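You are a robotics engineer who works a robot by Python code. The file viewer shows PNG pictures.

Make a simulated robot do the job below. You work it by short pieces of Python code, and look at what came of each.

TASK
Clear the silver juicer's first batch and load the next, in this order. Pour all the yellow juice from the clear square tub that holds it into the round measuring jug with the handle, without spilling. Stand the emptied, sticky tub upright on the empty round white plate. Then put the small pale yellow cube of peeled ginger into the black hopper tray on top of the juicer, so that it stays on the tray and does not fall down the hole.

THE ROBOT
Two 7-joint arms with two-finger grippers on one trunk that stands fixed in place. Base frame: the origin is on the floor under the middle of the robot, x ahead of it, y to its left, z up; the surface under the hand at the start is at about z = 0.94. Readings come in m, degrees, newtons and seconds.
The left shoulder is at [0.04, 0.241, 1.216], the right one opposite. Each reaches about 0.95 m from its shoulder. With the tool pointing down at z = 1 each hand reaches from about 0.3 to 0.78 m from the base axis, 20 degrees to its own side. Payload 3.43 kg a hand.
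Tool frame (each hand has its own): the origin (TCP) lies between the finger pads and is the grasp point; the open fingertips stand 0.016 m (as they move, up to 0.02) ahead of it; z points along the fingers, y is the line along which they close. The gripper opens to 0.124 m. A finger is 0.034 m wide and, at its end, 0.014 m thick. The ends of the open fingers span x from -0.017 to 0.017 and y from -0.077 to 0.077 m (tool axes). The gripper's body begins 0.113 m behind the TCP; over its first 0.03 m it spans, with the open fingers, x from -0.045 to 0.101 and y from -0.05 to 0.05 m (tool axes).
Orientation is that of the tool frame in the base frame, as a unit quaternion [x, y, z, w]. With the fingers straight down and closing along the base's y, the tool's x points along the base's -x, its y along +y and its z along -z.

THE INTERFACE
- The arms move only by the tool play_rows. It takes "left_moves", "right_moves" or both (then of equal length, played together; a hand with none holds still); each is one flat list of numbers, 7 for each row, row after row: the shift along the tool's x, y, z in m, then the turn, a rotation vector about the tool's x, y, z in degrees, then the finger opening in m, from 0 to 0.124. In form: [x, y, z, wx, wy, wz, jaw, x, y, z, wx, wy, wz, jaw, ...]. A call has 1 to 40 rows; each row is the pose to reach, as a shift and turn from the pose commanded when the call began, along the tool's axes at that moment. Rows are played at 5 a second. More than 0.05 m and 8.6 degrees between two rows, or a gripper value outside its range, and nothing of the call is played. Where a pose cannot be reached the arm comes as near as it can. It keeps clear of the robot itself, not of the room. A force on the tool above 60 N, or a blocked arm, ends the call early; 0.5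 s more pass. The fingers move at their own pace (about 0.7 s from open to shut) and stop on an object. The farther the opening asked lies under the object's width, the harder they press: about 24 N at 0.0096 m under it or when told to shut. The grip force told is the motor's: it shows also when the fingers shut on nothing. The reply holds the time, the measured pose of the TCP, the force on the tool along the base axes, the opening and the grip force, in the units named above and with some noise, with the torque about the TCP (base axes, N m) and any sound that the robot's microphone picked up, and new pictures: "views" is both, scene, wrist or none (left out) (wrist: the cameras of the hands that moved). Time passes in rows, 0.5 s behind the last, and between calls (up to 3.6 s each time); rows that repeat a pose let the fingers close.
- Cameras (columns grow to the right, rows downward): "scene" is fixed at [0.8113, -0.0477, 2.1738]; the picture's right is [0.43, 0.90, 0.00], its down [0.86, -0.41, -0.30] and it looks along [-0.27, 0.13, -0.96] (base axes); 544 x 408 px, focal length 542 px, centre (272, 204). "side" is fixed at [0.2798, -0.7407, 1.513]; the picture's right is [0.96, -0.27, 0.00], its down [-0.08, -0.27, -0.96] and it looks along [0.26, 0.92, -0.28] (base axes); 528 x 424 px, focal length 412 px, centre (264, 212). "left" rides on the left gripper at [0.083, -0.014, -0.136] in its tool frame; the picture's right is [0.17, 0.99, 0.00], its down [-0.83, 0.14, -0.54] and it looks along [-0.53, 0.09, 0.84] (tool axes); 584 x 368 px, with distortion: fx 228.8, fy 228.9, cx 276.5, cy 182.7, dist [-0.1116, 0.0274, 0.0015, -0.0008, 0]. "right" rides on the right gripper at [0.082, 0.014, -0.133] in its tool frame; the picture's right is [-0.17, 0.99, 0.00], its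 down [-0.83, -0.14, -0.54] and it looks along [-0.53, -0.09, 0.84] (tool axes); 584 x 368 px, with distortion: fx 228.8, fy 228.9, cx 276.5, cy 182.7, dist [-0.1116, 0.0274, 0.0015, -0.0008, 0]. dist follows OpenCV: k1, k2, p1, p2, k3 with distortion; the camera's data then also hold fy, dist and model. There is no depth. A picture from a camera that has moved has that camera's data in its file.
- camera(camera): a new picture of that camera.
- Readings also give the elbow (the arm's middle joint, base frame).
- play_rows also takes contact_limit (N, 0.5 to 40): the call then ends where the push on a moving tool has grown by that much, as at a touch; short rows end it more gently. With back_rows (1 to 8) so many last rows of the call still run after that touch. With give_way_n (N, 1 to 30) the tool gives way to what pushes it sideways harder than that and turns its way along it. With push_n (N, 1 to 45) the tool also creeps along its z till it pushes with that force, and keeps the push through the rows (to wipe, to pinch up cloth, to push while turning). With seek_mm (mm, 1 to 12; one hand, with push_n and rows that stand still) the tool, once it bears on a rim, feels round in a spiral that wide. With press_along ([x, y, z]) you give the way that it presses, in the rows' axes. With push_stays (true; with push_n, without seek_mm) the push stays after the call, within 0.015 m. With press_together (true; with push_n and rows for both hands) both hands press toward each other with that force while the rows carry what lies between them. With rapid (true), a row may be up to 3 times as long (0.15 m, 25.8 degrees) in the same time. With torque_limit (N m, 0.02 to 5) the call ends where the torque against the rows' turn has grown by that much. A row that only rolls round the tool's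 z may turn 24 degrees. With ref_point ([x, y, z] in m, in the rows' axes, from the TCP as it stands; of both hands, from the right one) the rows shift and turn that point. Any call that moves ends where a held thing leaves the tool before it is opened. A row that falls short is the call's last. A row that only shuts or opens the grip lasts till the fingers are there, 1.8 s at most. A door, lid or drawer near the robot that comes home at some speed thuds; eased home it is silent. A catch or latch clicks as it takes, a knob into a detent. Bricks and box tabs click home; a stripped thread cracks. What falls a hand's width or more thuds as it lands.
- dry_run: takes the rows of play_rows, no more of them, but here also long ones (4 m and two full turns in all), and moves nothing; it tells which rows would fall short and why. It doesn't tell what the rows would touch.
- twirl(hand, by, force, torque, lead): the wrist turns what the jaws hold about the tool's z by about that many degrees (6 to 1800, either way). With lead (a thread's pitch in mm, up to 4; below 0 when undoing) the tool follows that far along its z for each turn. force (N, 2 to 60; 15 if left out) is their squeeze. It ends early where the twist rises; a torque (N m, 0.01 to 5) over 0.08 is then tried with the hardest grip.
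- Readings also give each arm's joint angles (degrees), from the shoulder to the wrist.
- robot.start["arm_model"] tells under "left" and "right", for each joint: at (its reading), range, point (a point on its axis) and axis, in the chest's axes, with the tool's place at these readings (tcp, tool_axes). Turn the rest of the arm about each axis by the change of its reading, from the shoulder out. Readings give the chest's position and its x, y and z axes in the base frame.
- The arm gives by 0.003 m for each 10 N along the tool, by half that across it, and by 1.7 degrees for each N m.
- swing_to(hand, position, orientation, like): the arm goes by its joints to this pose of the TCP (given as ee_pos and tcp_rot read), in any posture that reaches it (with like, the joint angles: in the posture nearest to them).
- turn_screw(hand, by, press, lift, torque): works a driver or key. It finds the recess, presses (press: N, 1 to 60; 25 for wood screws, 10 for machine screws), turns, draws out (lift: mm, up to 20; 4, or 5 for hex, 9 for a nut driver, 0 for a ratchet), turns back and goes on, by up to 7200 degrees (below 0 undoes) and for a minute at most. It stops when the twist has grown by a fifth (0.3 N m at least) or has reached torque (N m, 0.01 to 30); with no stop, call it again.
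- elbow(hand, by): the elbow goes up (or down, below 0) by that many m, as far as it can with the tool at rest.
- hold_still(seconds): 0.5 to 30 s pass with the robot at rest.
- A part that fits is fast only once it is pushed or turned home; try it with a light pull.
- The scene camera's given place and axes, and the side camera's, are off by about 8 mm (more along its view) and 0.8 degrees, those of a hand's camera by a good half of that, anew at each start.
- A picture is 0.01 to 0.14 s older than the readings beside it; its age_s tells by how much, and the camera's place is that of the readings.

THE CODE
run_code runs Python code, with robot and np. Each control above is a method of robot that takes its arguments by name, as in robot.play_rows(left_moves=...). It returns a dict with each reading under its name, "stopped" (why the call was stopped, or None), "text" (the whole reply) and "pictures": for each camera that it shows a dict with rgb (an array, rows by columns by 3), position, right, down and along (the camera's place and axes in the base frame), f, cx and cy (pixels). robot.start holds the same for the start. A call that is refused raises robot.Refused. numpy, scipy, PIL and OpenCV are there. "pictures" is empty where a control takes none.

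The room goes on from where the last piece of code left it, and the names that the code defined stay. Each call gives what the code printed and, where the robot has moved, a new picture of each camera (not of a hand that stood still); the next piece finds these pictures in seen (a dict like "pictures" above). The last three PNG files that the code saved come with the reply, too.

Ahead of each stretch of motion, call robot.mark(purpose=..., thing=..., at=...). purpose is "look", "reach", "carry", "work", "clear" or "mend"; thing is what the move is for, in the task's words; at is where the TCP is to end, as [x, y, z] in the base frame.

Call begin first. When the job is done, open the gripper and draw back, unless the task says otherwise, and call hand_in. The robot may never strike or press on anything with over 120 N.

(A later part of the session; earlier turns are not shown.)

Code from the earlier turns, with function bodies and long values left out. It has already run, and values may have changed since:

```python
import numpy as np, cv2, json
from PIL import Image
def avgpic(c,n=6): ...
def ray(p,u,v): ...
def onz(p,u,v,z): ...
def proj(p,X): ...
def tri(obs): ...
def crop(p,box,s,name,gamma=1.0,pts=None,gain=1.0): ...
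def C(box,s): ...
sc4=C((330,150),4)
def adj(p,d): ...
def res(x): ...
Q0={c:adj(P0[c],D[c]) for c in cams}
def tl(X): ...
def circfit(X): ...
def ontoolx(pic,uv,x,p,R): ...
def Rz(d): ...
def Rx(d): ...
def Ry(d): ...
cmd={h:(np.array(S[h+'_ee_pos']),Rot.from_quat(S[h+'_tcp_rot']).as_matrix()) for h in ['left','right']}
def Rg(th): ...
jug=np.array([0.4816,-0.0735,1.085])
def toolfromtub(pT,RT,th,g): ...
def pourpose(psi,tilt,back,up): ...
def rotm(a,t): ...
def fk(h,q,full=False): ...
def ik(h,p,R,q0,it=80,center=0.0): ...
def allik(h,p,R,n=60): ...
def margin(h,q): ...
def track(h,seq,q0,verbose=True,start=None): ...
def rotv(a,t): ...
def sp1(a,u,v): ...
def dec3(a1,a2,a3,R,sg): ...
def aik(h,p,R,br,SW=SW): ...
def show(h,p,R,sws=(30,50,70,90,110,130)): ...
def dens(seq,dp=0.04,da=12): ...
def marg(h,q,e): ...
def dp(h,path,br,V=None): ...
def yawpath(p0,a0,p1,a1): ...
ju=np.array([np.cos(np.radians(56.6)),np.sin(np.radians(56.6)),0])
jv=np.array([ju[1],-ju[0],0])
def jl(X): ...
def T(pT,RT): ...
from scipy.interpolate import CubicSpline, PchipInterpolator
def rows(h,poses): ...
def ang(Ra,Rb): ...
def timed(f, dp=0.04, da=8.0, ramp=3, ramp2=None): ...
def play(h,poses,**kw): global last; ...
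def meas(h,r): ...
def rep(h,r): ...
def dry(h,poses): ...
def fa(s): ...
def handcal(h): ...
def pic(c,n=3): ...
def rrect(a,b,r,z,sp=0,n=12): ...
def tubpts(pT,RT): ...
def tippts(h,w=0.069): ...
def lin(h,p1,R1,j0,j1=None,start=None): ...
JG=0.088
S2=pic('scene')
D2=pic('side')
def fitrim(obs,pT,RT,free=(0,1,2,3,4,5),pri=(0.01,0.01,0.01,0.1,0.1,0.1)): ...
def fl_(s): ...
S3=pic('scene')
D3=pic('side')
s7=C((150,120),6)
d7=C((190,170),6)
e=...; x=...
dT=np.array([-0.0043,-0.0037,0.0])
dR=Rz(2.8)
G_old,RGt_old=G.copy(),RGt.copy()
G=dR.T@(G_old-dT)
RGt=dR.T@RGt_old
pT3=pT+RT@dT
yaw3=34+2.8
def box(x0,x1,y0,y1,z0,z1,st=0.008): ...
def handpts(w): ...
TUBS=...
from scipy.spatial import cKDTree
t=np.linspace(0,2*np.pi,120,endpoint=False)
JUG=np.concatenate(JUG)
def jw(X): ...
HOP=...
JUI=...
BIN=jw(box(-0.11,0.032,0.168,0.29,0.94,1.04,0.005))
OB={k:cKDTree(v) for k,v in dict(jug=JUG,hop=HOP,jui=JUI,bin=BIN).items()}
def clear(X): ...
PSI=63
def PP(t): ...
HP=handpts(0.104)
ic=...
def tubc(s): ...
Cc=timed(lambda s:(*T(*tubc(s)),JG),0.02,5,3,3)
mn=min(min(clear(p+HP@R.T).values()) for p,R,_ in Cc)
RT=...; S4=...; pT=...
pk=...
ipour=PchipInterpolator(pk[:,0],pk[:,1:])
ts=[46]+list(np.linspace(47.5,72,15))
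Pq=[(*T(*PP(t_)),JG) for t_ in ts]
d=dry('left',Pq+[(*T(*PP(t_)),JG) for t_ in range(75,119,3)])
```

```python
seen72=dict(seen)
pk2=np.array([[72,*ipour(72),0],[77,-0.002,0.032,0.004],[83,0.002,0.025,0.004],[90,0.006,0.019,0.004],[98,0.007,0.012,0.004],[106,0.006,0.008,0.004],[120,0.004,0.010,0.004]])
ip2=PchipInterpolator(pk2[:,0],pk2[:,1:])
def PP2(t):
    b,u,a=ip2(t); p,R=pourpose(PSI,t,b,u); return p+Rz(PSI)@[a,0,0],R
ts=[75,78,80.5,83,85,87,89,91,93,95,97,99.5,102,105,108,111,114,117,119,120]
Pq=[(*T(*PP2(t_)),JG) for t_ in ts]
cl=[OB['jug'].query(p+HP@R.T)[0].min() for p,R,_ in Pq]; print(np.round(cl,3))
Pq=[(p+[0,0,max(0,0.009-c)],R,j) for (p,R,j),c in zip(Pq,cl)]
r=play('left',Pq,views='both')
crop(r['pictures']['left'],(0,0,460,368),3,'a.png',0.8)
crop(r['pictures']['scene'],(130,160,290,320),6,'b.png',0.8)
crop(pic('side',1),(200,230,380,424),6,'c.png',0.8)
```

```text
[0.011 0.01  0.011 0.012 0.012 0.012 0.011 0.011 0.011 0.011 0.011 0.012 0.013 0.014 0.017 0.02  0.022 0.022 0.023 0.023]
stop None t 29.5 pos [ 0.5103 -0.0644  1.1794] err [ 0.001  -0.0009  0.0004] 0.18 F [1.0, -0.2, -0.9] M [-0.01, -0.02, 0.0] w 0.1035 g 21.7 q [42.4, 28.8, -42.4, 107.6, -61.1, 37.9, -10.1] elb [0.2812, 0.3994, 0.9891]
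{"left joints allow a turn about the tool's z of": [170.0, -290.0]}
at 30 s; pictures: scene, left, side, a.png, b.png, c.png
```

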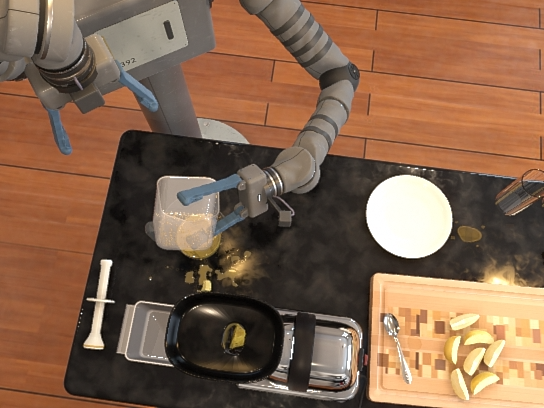

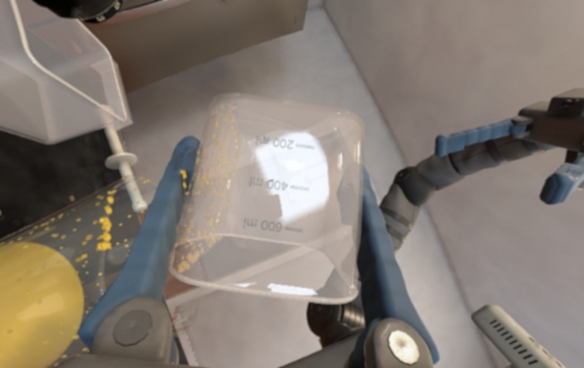

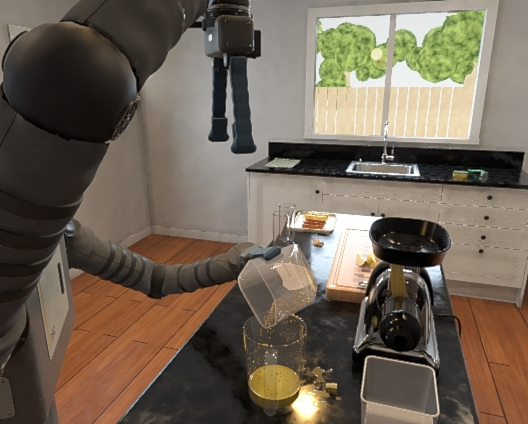

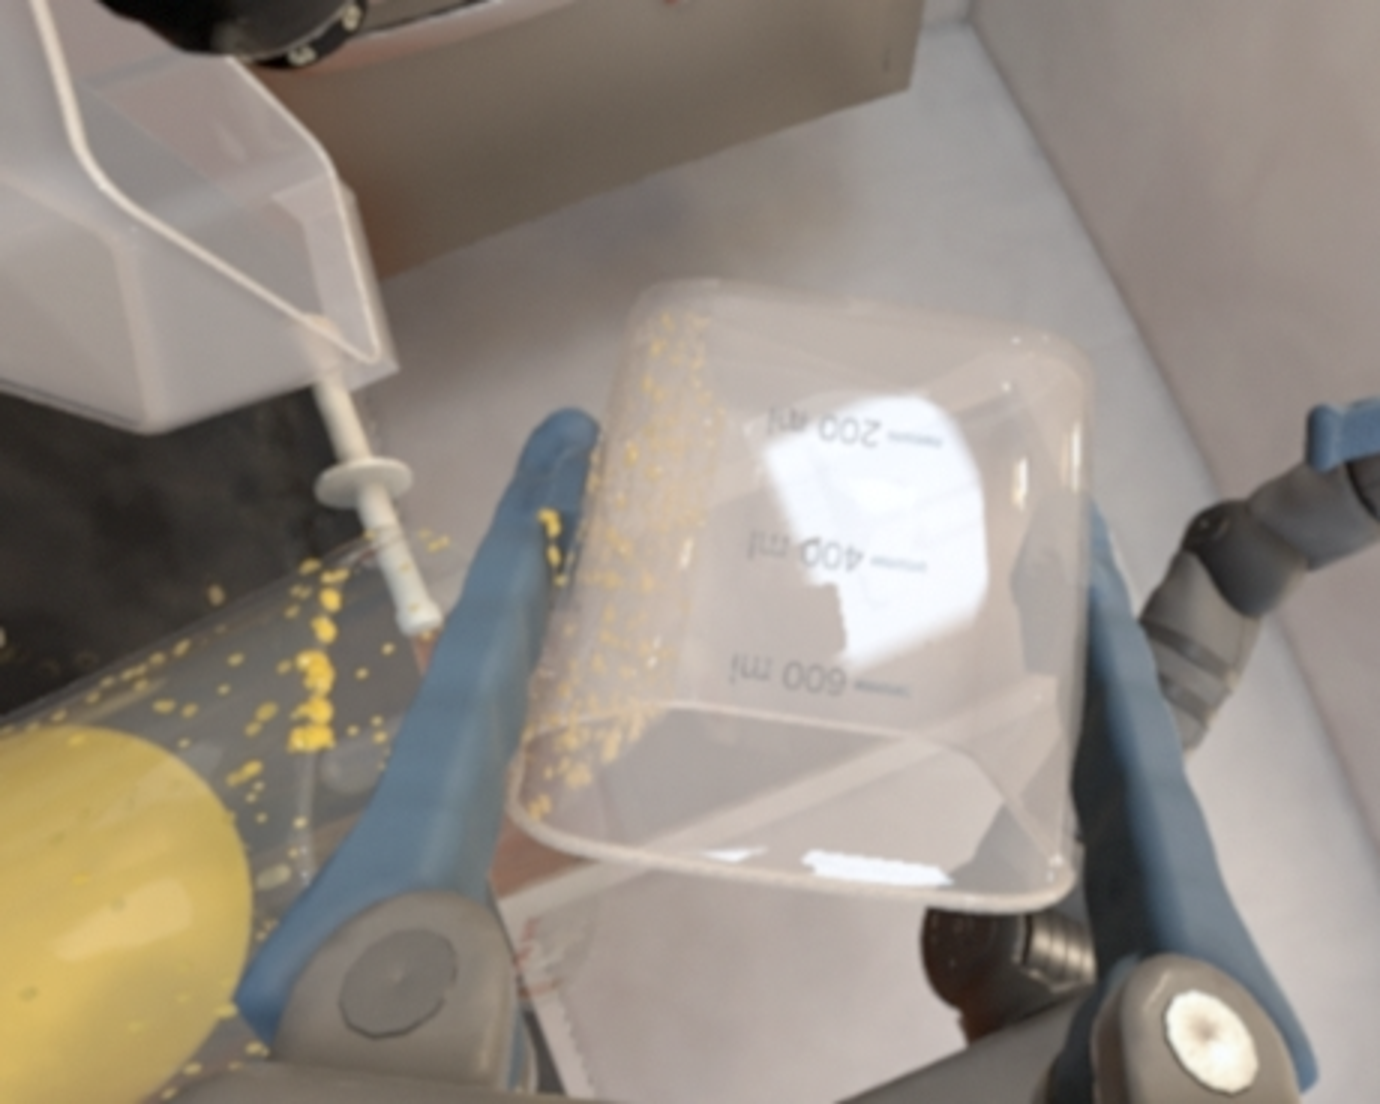

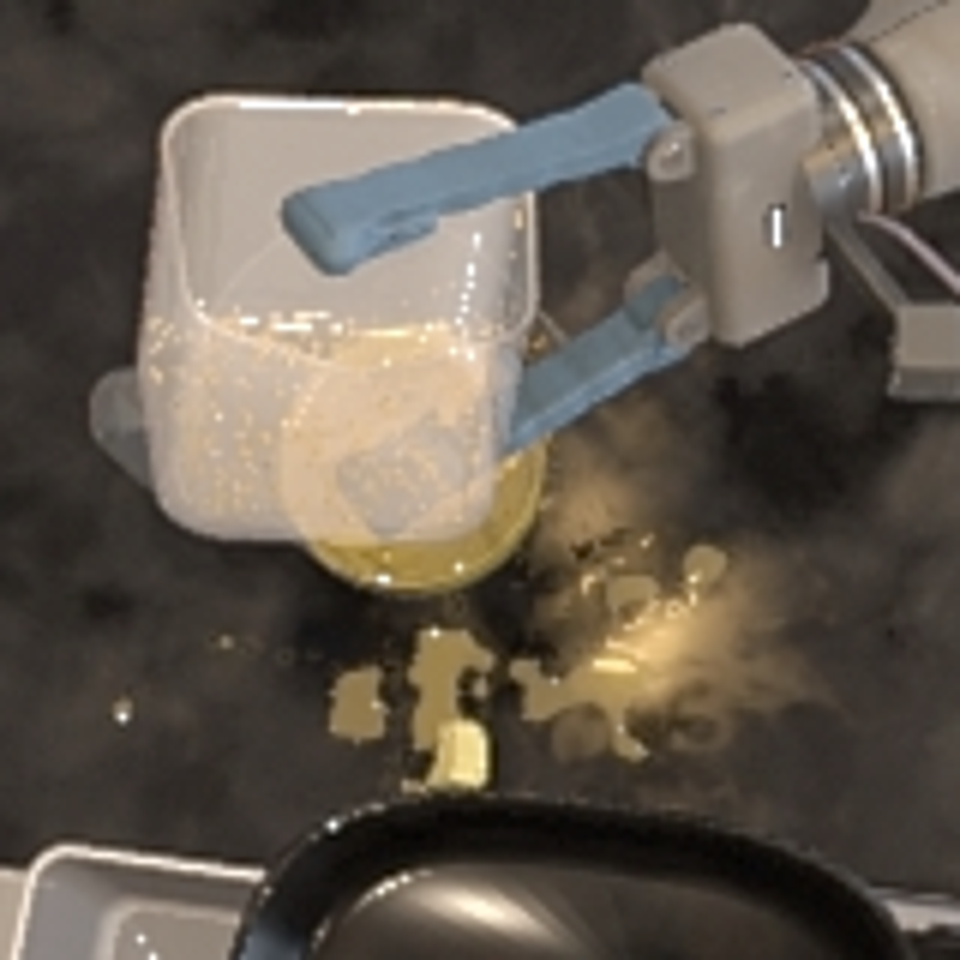

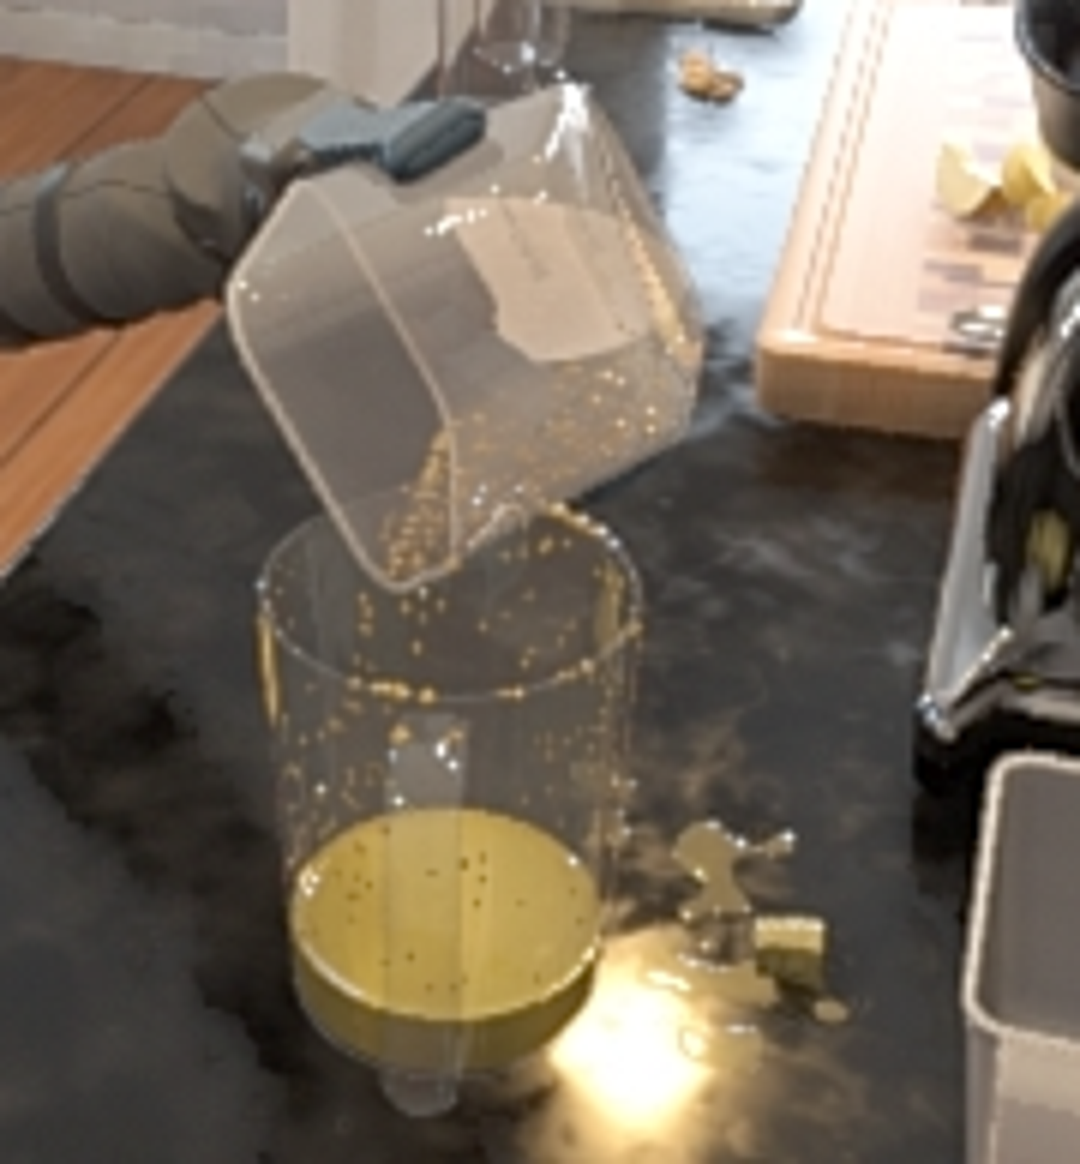

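```python
D5=pic('side',2); crop(D5,(200,230,380,424),6,'c.png',0.8)
d8=C((200,230),6)
for z in (0.96,0.965,0.97): print(z,circfit(np.array([onz(D5,*d8(*uv),z) for uv in [(292,915),(445,809),(602,915),(445,1020)]])))
print('glass',onz(Q0['scene'],*sc4(715,215),0.94))
YP=120; pl_aim=np.array([0.6487+0.006,0.388+0.003,0.945])
def kv(t,dz=0): a,b=PP2(t) if t>=72 else PP(t); return [*(a+[0,0,dz]),PSI,t]
ib=PchipInterpolator([0,0.12,0.25,0.38,0.52,0.68,0.86,1],np.array([kv(120),kv(100,0.008),kv(78,0.014),[0.585,-0.112,1.165,PSI+1,54],[0.555,-0.03,1.15,70,26],[0.56,0.12,1.125,88,3],[0.635,0.34,1.04,114,0],[*(pl_aim+[0,0,0.02]),YP,0]]))
def tubb(s): v=ib(s); return v[:3],Rz(v[3])@Rx(-v[4])
for s in np.linspace(0,1,16):
    a,b=tubb(s); p,R=T(a,b); print(round(s,2),clear(a+TUBS@b.T),clear(p+HP@R.T))
Bk=timed(lambda s:(*T(*tubb(s)),JG),0.036,7.5,3,4); print(len(Bk),dry('left',Bk))
p,R=T(pl_aim,Rz(YP)); print(dry('left',Bk[::2]+[(p,R,JG),(p-0.12*R[:,2],R,JG),(p-0.15*R[:,2]+[0,0,0.08],R,JG)]))
for p,R,_ in Bk[::4]+Bk[-1:]:
    q,e,w=aik('left',p,R,1,np.array([35,60.,90])); print(np.round(w,2),*np.round(e,2),np.round((e-[0.392,0.234,0])@jv,2),np.round(q[0]))
```

```text
0.96 (array([ 0.4823, -0.0706]), np.float64(0.0510733366690661))
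0.965 (array([ 0.4805, -0.0764]), np.float64(0.050615214422913384))
0.97 (array([ 0.4787, -0.0823]), np.float64(0.05015709217676313))
glass [0.7248 0.6207 0.94  ]
0.0 {'jug': 0.026, 'hop': 0.103, 'jui': 0.108, 'bin': 0.148} {'jug': 0.023, 'hop': 0.126, 'jui': 0.111, 'bin': 0.13}
0.07 {'jug': 0.03, 'hop': 0.091, 'jui': 0.09, 'bin': 0.129} {'jug': 0.022, 'hop': 0.119, 'jui': 0.102, 'bin': 0.116}
0.13 {'jug': 0.038, 'hop': 0.074, 'jui': 0.083, 'bin': 0.117} {'jug': 0.02, 'hop': 0.096, 'jui': 0.094, 'bin': 0.11}
0.2 {'jug': 0.045, 'hop': 0.057, 'jui': 0.082, 'bin': 0.11} {'jug': 0.023, 'hop': 0.075, 'jui': 0.089, 'bin': 0.111}
0.27 {'jug': 0.048, 'hop': 0.045, 'jui': 0.087, 'bin': 0.11} {'jug': 0.025, 'hop': 0.058, 'jui': 0.083, 'bin': 0.119}
0.33 {'jug': 0.048, 'hop': 0.038, 'jui': 0.079, 'bin': 0.115} {'jug': 0.027, 'hop': 0.044, 'jui': 0.077, 'bin': 0.133}
0.4 {'jug': 0.043, 'hop': 0.037, 'jui': 0.074, 'bin': 0.124} {'jug': 0.034, 'hop': 0.036, 'jui': 0.07, 'bin': 0.149}
0.47 {'jug': 0.042, 'hop': 0.066, 'jui': 0.088, 'bin': 0.148} {'jug': 0.047, 'hop': 0.055, 'jui': 0.092, 'bin': 0.181}
0.53 {'jug': 0.043, 'hop': 0.092, 'jui': 0.093, 'bin': 0.153} {'jug': 0.057, 'hop': 0.084, 'jui': 0.096, 'bin': 0.191}
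0.6 {'jug': 0.045, 'hop': 0.106, 'jui': 0.105, 'bin': 0.17} {'jug': 0.094, 'hop': 0.108, 'jui': 0.095, 'bin': 0.219}
0.67 {'jug': 0.074, 'hop': 0.126, 'jui': 0.121, 'bin': 0.216} {'jug': 0.141, 'hop': 0.148, 'jui': 0.121, 'bin': 0.27}
0.73 {'jug': 0.144, 'hop': 0.173, 'jui': 0.14, 'bin': 0.287} {'jug': 0.194, 'hop': 0.221, 'jui': 0.156, 'bin': 0.344}
0.8 {'jug': 0.239, 'hop': 0.254, 'jui': 0.165, 'bin': 0.365} {'jug': 0.267, 'hop': 0.319, 'jui': 0.19, 'bin': 0.416}
0.87 {'jug': 0.303, 'hop': 0.31, 'jui': 0.184, 'bin': 0.418} {'jug': 0.322, 'hop': 0.378, 'jui': 0.227, 'bin': 0.456}
0.93 {'jug': 0.335, 'hop': 0.345, 'jui': 0.2, 'bin': 0.447} {'jug': 0.355, 'hop': 0.41, 'jui': 0.25, 'bin': 0.481}
1.0 {'jug': 0.351, 'hop': 0.369, 'jui': 0.208, 'bin': 0.458} {'jug': 0.374, 'hop': 0.434, 'jui': 0.256, 'bin': 0.492}
31 every row is in reach
every row is in reach
[0.49 0.17 1.12] [0.27 0.36 0.95] [0.3  0.43 1.03] [0.33 0.46 1.16] [-0.17 -0.19 -0.18] [ 36.  21. -32. 108. -79.  48.  -2.]
[0.51 0.16 1.18] [0.31 0.35 0.98] [0.32 0.42 1.07] [0.34 0.45 1.19] [-0.13 -0.16 -0.16] [  45.   19.  -32.  105. -101.   59.   34.]
[0.54 0.15 1.26] [0.35 0.33 1.04] [0.36 0.4  1.12] [0.35 0.43 1.24] [-0.09 -0.12 -0.14] [  56.   16.  -32.   98. -114.   81.   60.]
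[0.56 0.17 1.31] [0.37 0.33 1.08] [0.37 0.4  1.15] [0.35 0.43 1.27] [-0.07 -0.11 -0.14] [  64.   17.  -31.   93. -119.  105.   76.]
[0.57 0.26 1.32] [0.36 0.38 1.09] [0.34 0.45 1.16] [0.32 0.47 1.27] [-0.11 -0.16 -0.19] [  64.   25.  -26.   89. -121.  122.   87.]
[0.55 0.39 1.29] [0.31 0.45 1.08] [0.28 0.51 1.15] [0.26 0.54 1.26] [-0.19 -0.25 -0.28] [  57.   37.  -18.   89. -121.  125.   92.]
[0.55 0.51 1.25] [0.27 0.49 1.07] [0.24 0.54 1.13] [0.22 0.56 1.23] [-0.24 -0.3  -0.32] [  51.   44.  -11.   79. -124.  121.   87.]
[0.55 0.58 1.17] [0.25 0.5  1.05] [0.23 0.54 1.11] [0.22 0.56 1.19] [-0.26 -0.31 -0.33] [  45.   45.   -7.   68. -126.  113.   81.]
[0.55 0.58 1.15] [0.25 0.49 1.05] [0.22 0.54 1.1 ] [0.22 0.56 1.18] [-0.26 -0.31 -0.32] [  44.   44.   -6.   66. -126.  112.   80.]
at 30 s; pictures: scene, side, c.png
```

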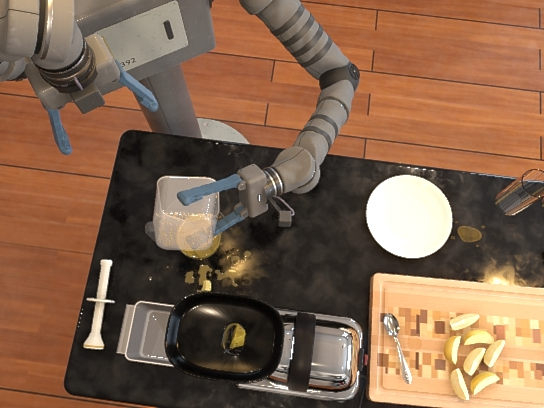

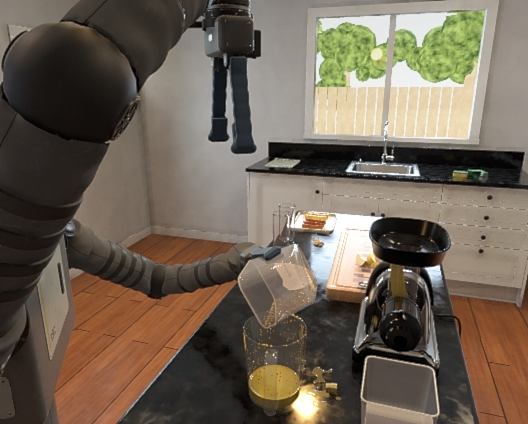

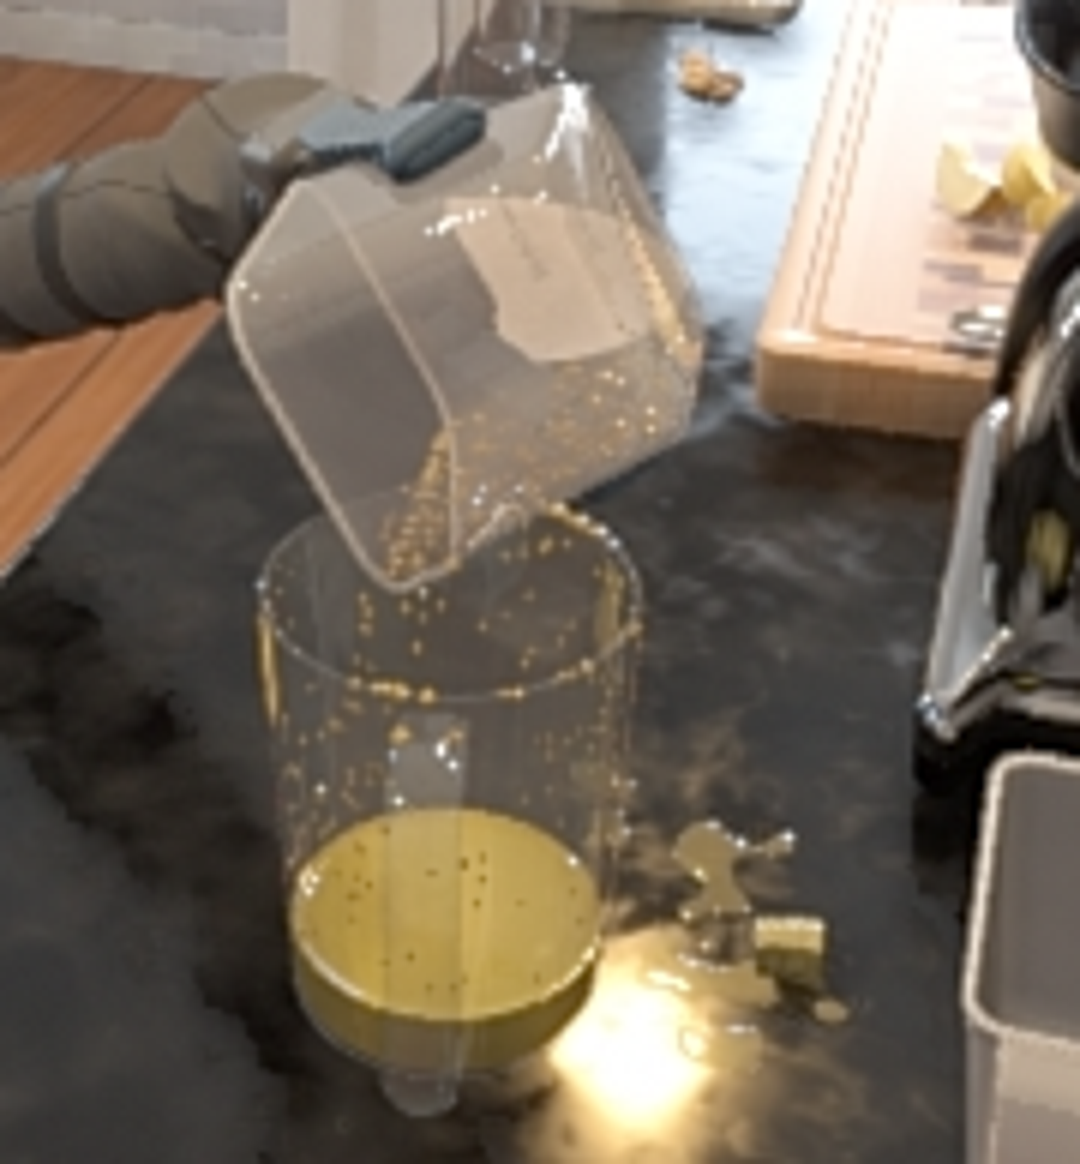

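```python
robot.mark(purpose='carry',thing='emptied tub onto the round white plate',at=[float(x) for x in T(pl_aim,Rz(YP))[0]])
r=play('left',Bk)
pT,RT=tubb(1)
pr=[np.c_[0.6487+0.101*np.cos(t),0.388+0.101*np.sin(t),np.full(120,0.953)][::2]]
L6=pic('left'); crop(L6,(40,0,520,368),3,'a.png',1.3,pts=tubpts(pT,RT)[:2]+pr)
S6=pic('scene'); crop(S6,(340,120,500,280),6,'b.png',1.5,pts=tubpts(pT,RT)[:2])
D6=pic('side'); crop(D6,(210,180,340,310),8,'c.png',1.2,pts=tubpts(pT,RT)[:2])
```

```text
stop None t 36.8 pos [0.6435 0.4042 1.0097] err [-0.     -0.0005  0.0007] 0.17 F [-0.7, 0.3, -0.9] M [0.01, 0.04, -0.02] w 0.1034 g 22.0 q [82.8, 65.2, -90.2, 66.9, -56.4, 73.1, 80.8] elb [0.2202, 0.5618, 1.1904]
{"left joints allow a turn about the tool's z of": [250.0, -100.0]}
at 37 s; pictures: scene, left, side, a.png, b.png, c.png
```

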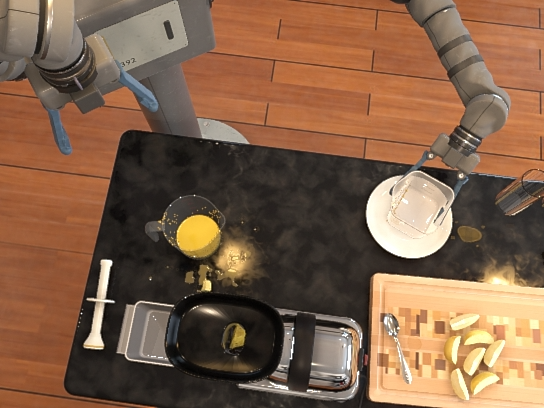

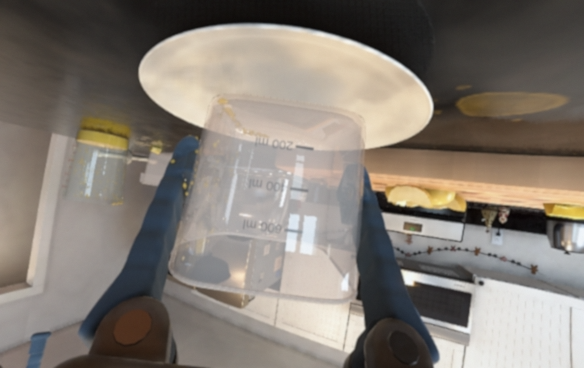

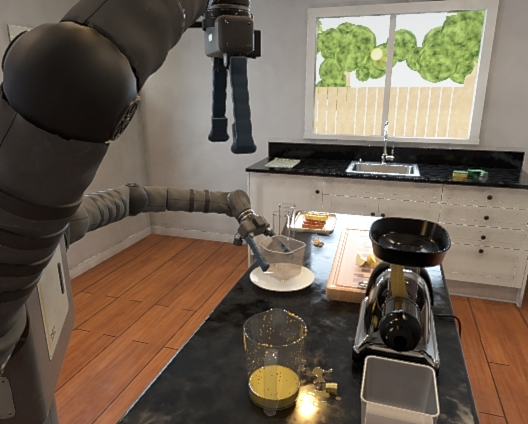

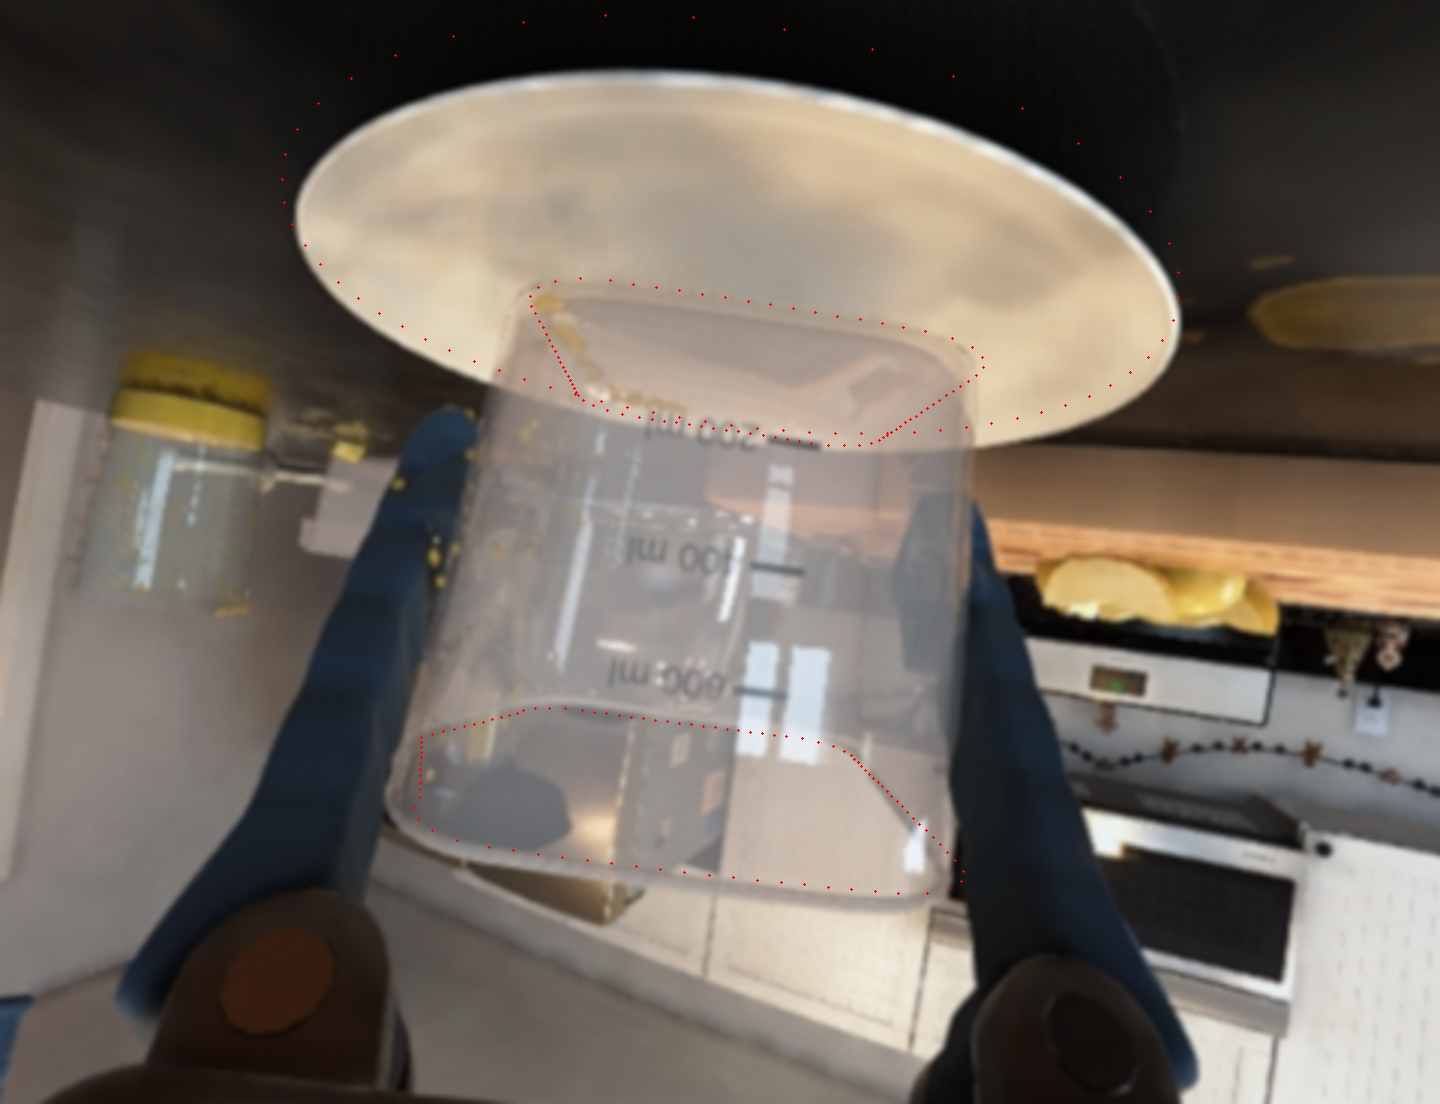

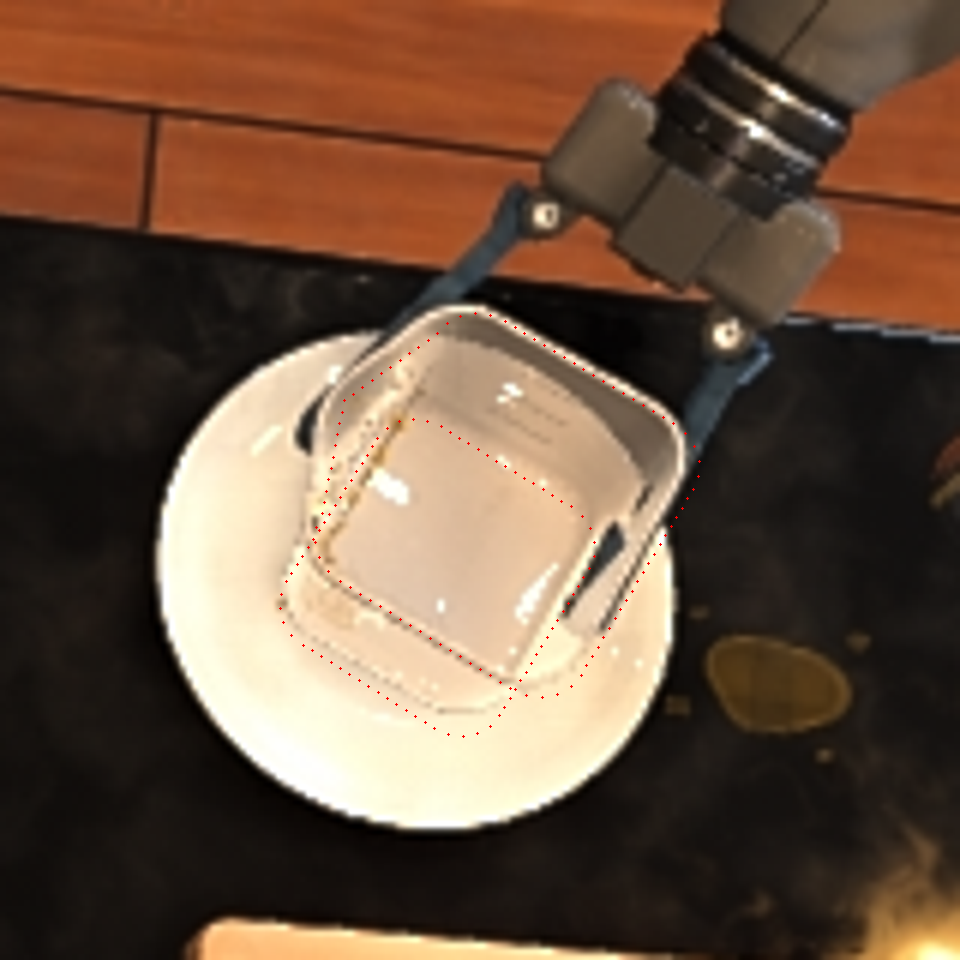

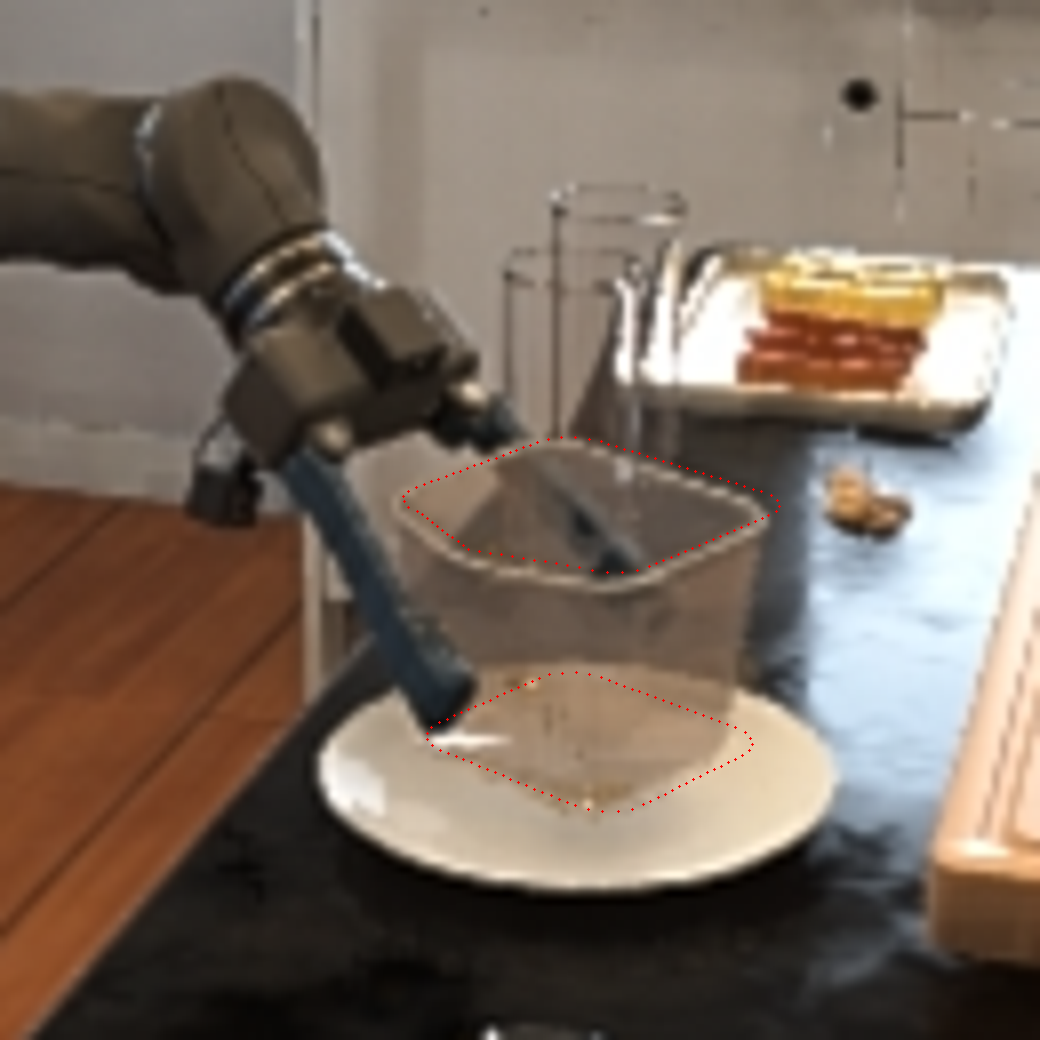

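```python
l9=C((40,0),3)
for z in (0.953,0.957,0.961): print(z,circfit(np.array([onz(L6,*l9(*uv),z) for uv in [(297,210),(400,110),(640,70),(900,115),(1100,220),(1181,320),(1100,415),(980,447),(400,332)]])))
p0,R0=cmd['left']
Dn=[(p0+[0,0,-d],R0,JG) for d in [0.003,0.007,0.010,0.012,0.014,0.016,0.018,0.020,0.022,0.024,0.026]]
r=play('left',Dn,contact_limit=2.5)
print(r['text'])
```

```text
0.953 (array([0.6621, 0.3749]), np.float64(0.10931531219251991))
0.957 (array([0.6557, 0.3849]), np.float64(0.10248328864091659))
0.961 (array([0.6493, 0.3949]), np.float64(0.09565126508931131))
stop stopped in row 9 (left hand): the force on the tool changed by as much as was asked; the commanded pose now lies on the row's line, as far along as the tool got t 39.1 pos [0.643  0.4056 0.9911] err [0. 0. 0.] 0.0 F [-0.5, 0.7, 0.7] M [-0.06, 0.01, -0.02] w 0.1034 g 21.3 q [80.6, 64.6, -89.8, 65.8, -55.3, 72.4, 78.9] elb [0.2227, 0.5593, 1.1867]
{"left joints allow a turn about the tool's z of": [250.0, -100.0], 'stopped in row 9 (left hand)': "the force on the tool changed by as much as was asked; the commanded pose now lies on the row's line, as far along as the tool got"}
t: 39.1
left_ee_pos: [0.643, 0.4056, 0.9911]
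left_tcp_rot: [0.462, 0.757, -0.241, 0.395]
left_wrist_force: [-0.5, 0.7, 0.7]
left_ft_torque: [-0.06, 0.01, -0.02]
left_width: 0.1034
left_grip_force: 21.3
left_joint angles: [80.6, 64.6, -89.8, 65.8, -55.3, 72.4, 78.9]
left_elbow: [0.2227, 0.5593, 1.1867]
right_ee_pos: [0.3991, -0.1147, 1.449]
right_tcp_rot: [-0.035, 0.999, 0.0, 0.0]
right_wrist_force: [0.2, 0.1, 0.2]
right_ft_torque: [0.02, -0.02, 0.0]
right_width: 0.1241
right_grip_force: 0.1
right_joint angles: [149.5, 20.2, -101.6, 69.1, -111.9, 162.5, 159.2]
right_elbow: [0.2244, -0.3396, 1.5164]
left joints allow a turn about the tool's z of: [250.0, -100.0]
chest position: [-0.0003, 0.001, 1.2155]
chest axes: [[1.0, 0.0, 0.0001], [0.0, 1.0, 0.0], [-0.0001, 0.0, 1.0]]
stopped in row 9 (left hand): the force on the tool changed by as much as was asked; the commanded pose now lies on the row's line, as far along as the tool got
at 39 s; pictures: scene, left, side
```

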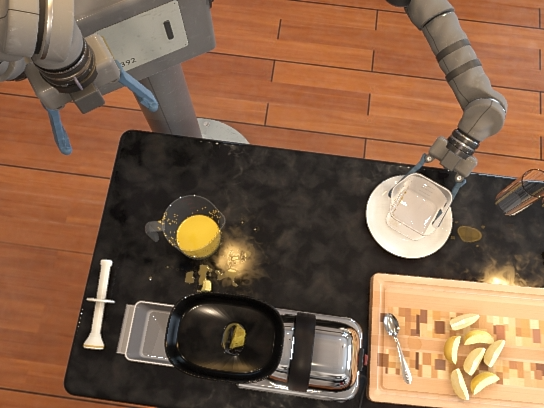

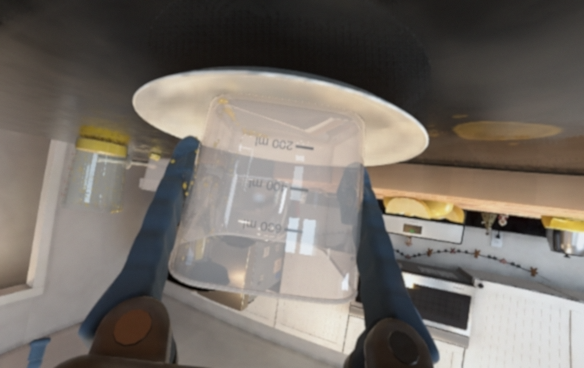

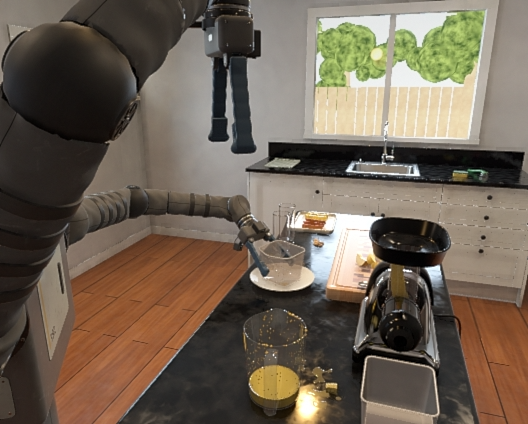

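```python
S7=pic('scene',6); D7=pic('side',6)
crop(S7,(192,270,222,300),24,'a.png',0.8)
crop(Q0['scene'],(192,270,222,300),24,'a0.png',0.8)
crop(D7,(316,372,346,402),24,'b.png',0.8); crop(Q0['side'],(316,372,346,402),24,'b0.png',0.8)
im=np.vstack([np.hstack([np.array(Image.open(n)) for n in ns]) for ns in [('a0.png','a.png'),('b0.png','b.png')]]); Image.fromarray(im).save('c.png')
import os
for n in ['a0.png','a.png','b0.png','b.png']: os.remove(n)
gin=np.array([0.5907,-0.1049,0.948])
HPo=handpts(0.045)
res_=[]
for yaw in range(-180,180,15):
    for lean in (0,10,20,30,40):
        for ld in ([0] if lean==0 else range(-180,180,30)):
            R=Rz(ld)@Ry(-lean)@Rz(yaw-ld)@Rg(90); p=gin+[0,0,0.012]
            c=min(clear(p+HPo[::3]@R.T).values())
            if c>0.02: res_.append((c,yaw,lean,ld))
import collections
by=collections.defaultdict(list)
for c,yaw,lean,ld in res_: by[(lean,ld)].append((yaw,c))
for k in sorted(by): print(k,by[k])
```

```text
at 40 s; pictures: c.png
```

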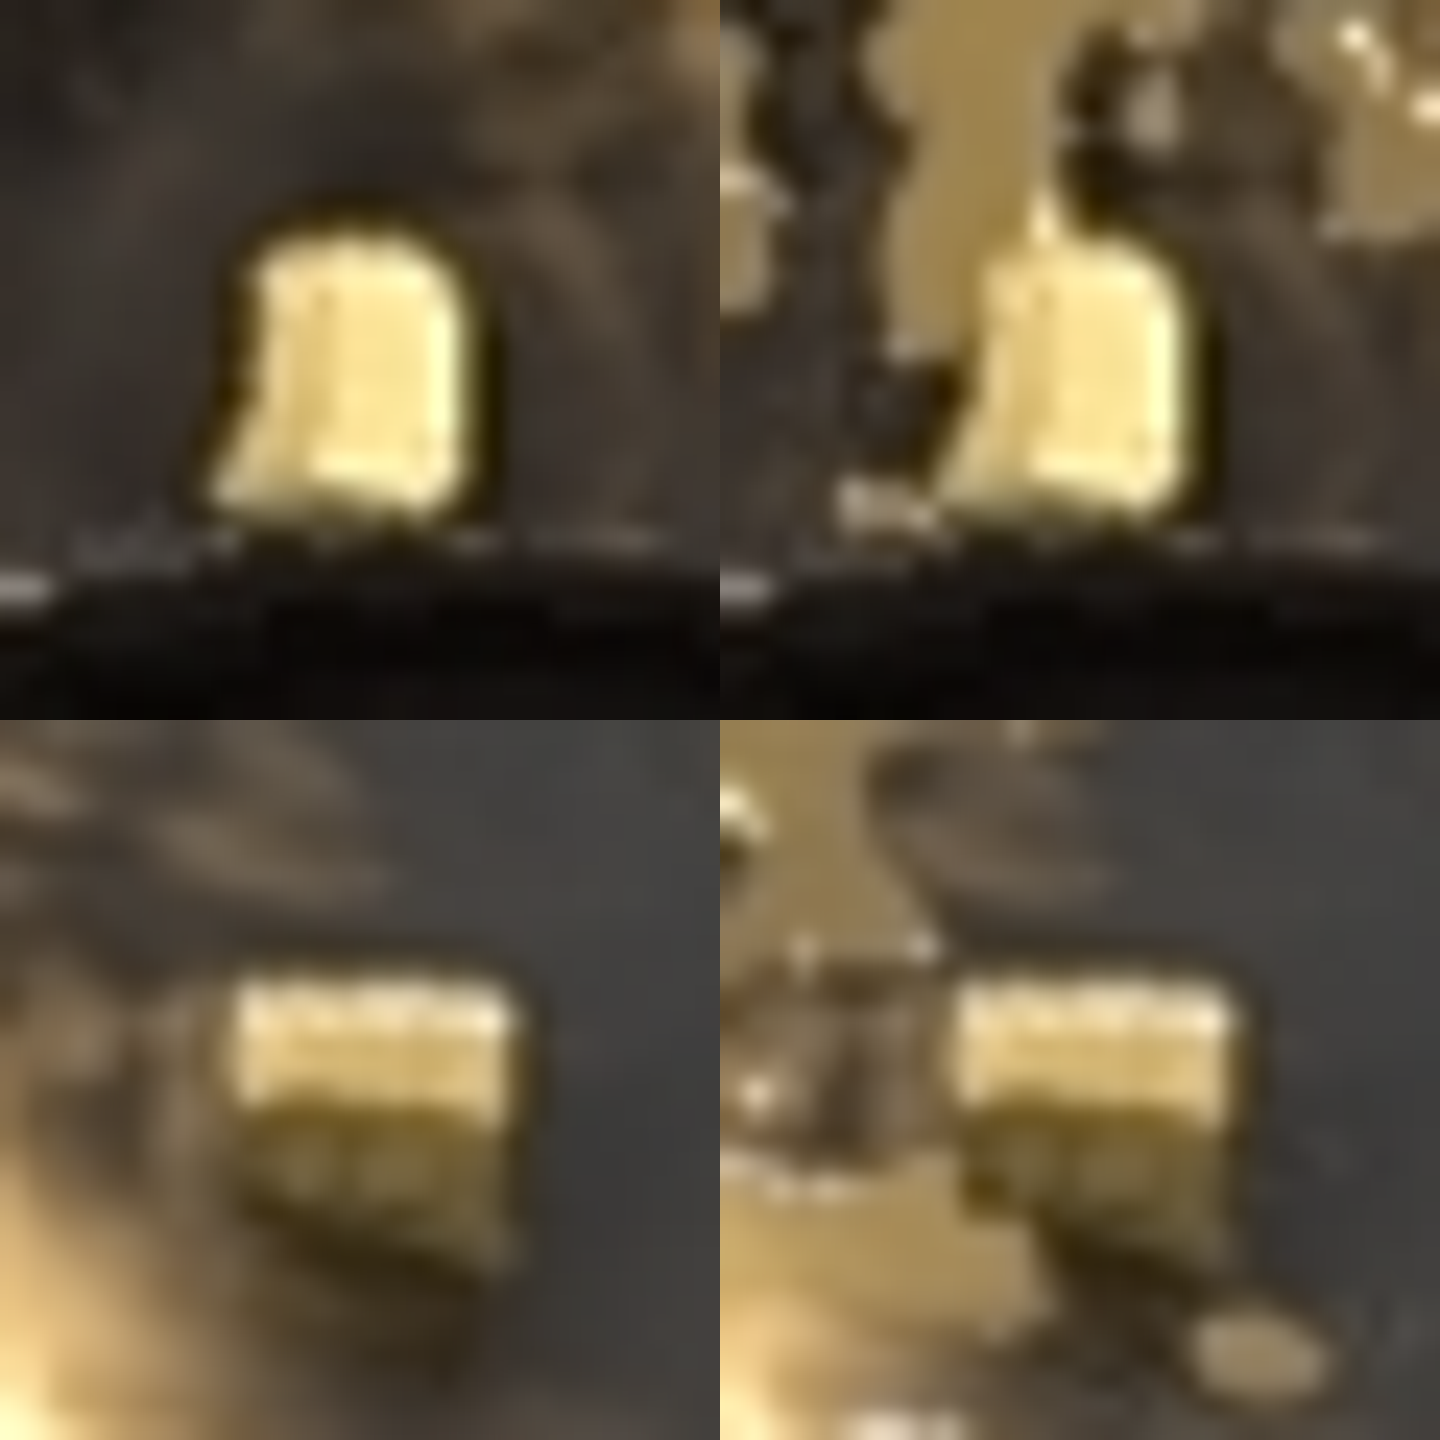

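```python
def ring(c,a,r,n=28):
    a=a/np.linalg.norm(a); u=np.cross(a,[0.3,0.5,0.81]); u/=np.linalg.norm(u); v=np.cross(a,u); t=np.linspace(0,2*np.pi,n,endpoint=False)
    return c+r*(np.cos(t)[:,None]*u+np.sin(t)[:,None]*v)
def handpts(w,h='left'):
    L=[]; cy=-0.014 if h=='left' else 0.014
    for s in (-1,1):
        for z in np.linspace(-0.112,0.016,17):
            yc=0.040+(w/2+0.008-0.040)*(z+0.112)/0.117; hw=0.017 if z>-0.005 else 0.0115
            for x_ in (-hw,hw):
                for dy in (-0.007,0.007+max(0,(-z-0.09))*0.35): L.append([x_,s*(yc+dy),z])
    L=[np.array(L),box(-0.024,0.024,-0.05,0.05,-0.163,-0.116),box(-0.046,-0.02,-0.016,0.016,-0.16,-0.118),box(0.073,0.103,cy-0.016,cy+0.016,-0.163,-0.128),box(0.02,0.08,cy-0.008,cy+0.008,-0.168,-0.15)]
    L+=[ring(np.array([0,0,z]),np.array([0,0,1.]),0.035) for z in (-0.17,-0.19,-0.21,-0.23)]
    return np.concatenate(L)
def armpts(h,q):
    p,R,Ps,As=fk(h,q,True); w=Ps[5]; f=(w-Ps[3])/np.linalg.norm(w-Ps[3])
    L=[ring(w+As[5]*d,As[5],0.045) for d in (-0.02,0,0.02)]+[ring(w-f*d,f,0.039) for d in np.arange(0.03,0.34,0.03)]
    return np.concatenate(L)
def ov(pc,h,q,w,bx,s,name):
    p,R,Ps,As=fk(h,q,True)
    crop(pc,bx,s,name,0.8,pts=[p+handpts(w,h)@R.T,armpts(h,q),Ps[5]+np.linspace(0,0.08,60)[:,None]*As[5]])
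ov(S2,'left',[91.9,25.7,-109.0,74.0,-82.9,129.3,11.7],0.104,(220,130,380,270),6,'a.png')
ov(D2,'left',[91.9,25.7,-109.0,74.0,-82.9,129.3,11.7],0.104,(210,220,340,360),7,'b.png')
ov(S4,'left',[88.3,27.8,-78.0,86.7,-66.2,57.7,67.2],0.104,(160,140,350,290),6,'c.png')
```

```text
at 40 s; pictures: a.png, b.png, c.png
```

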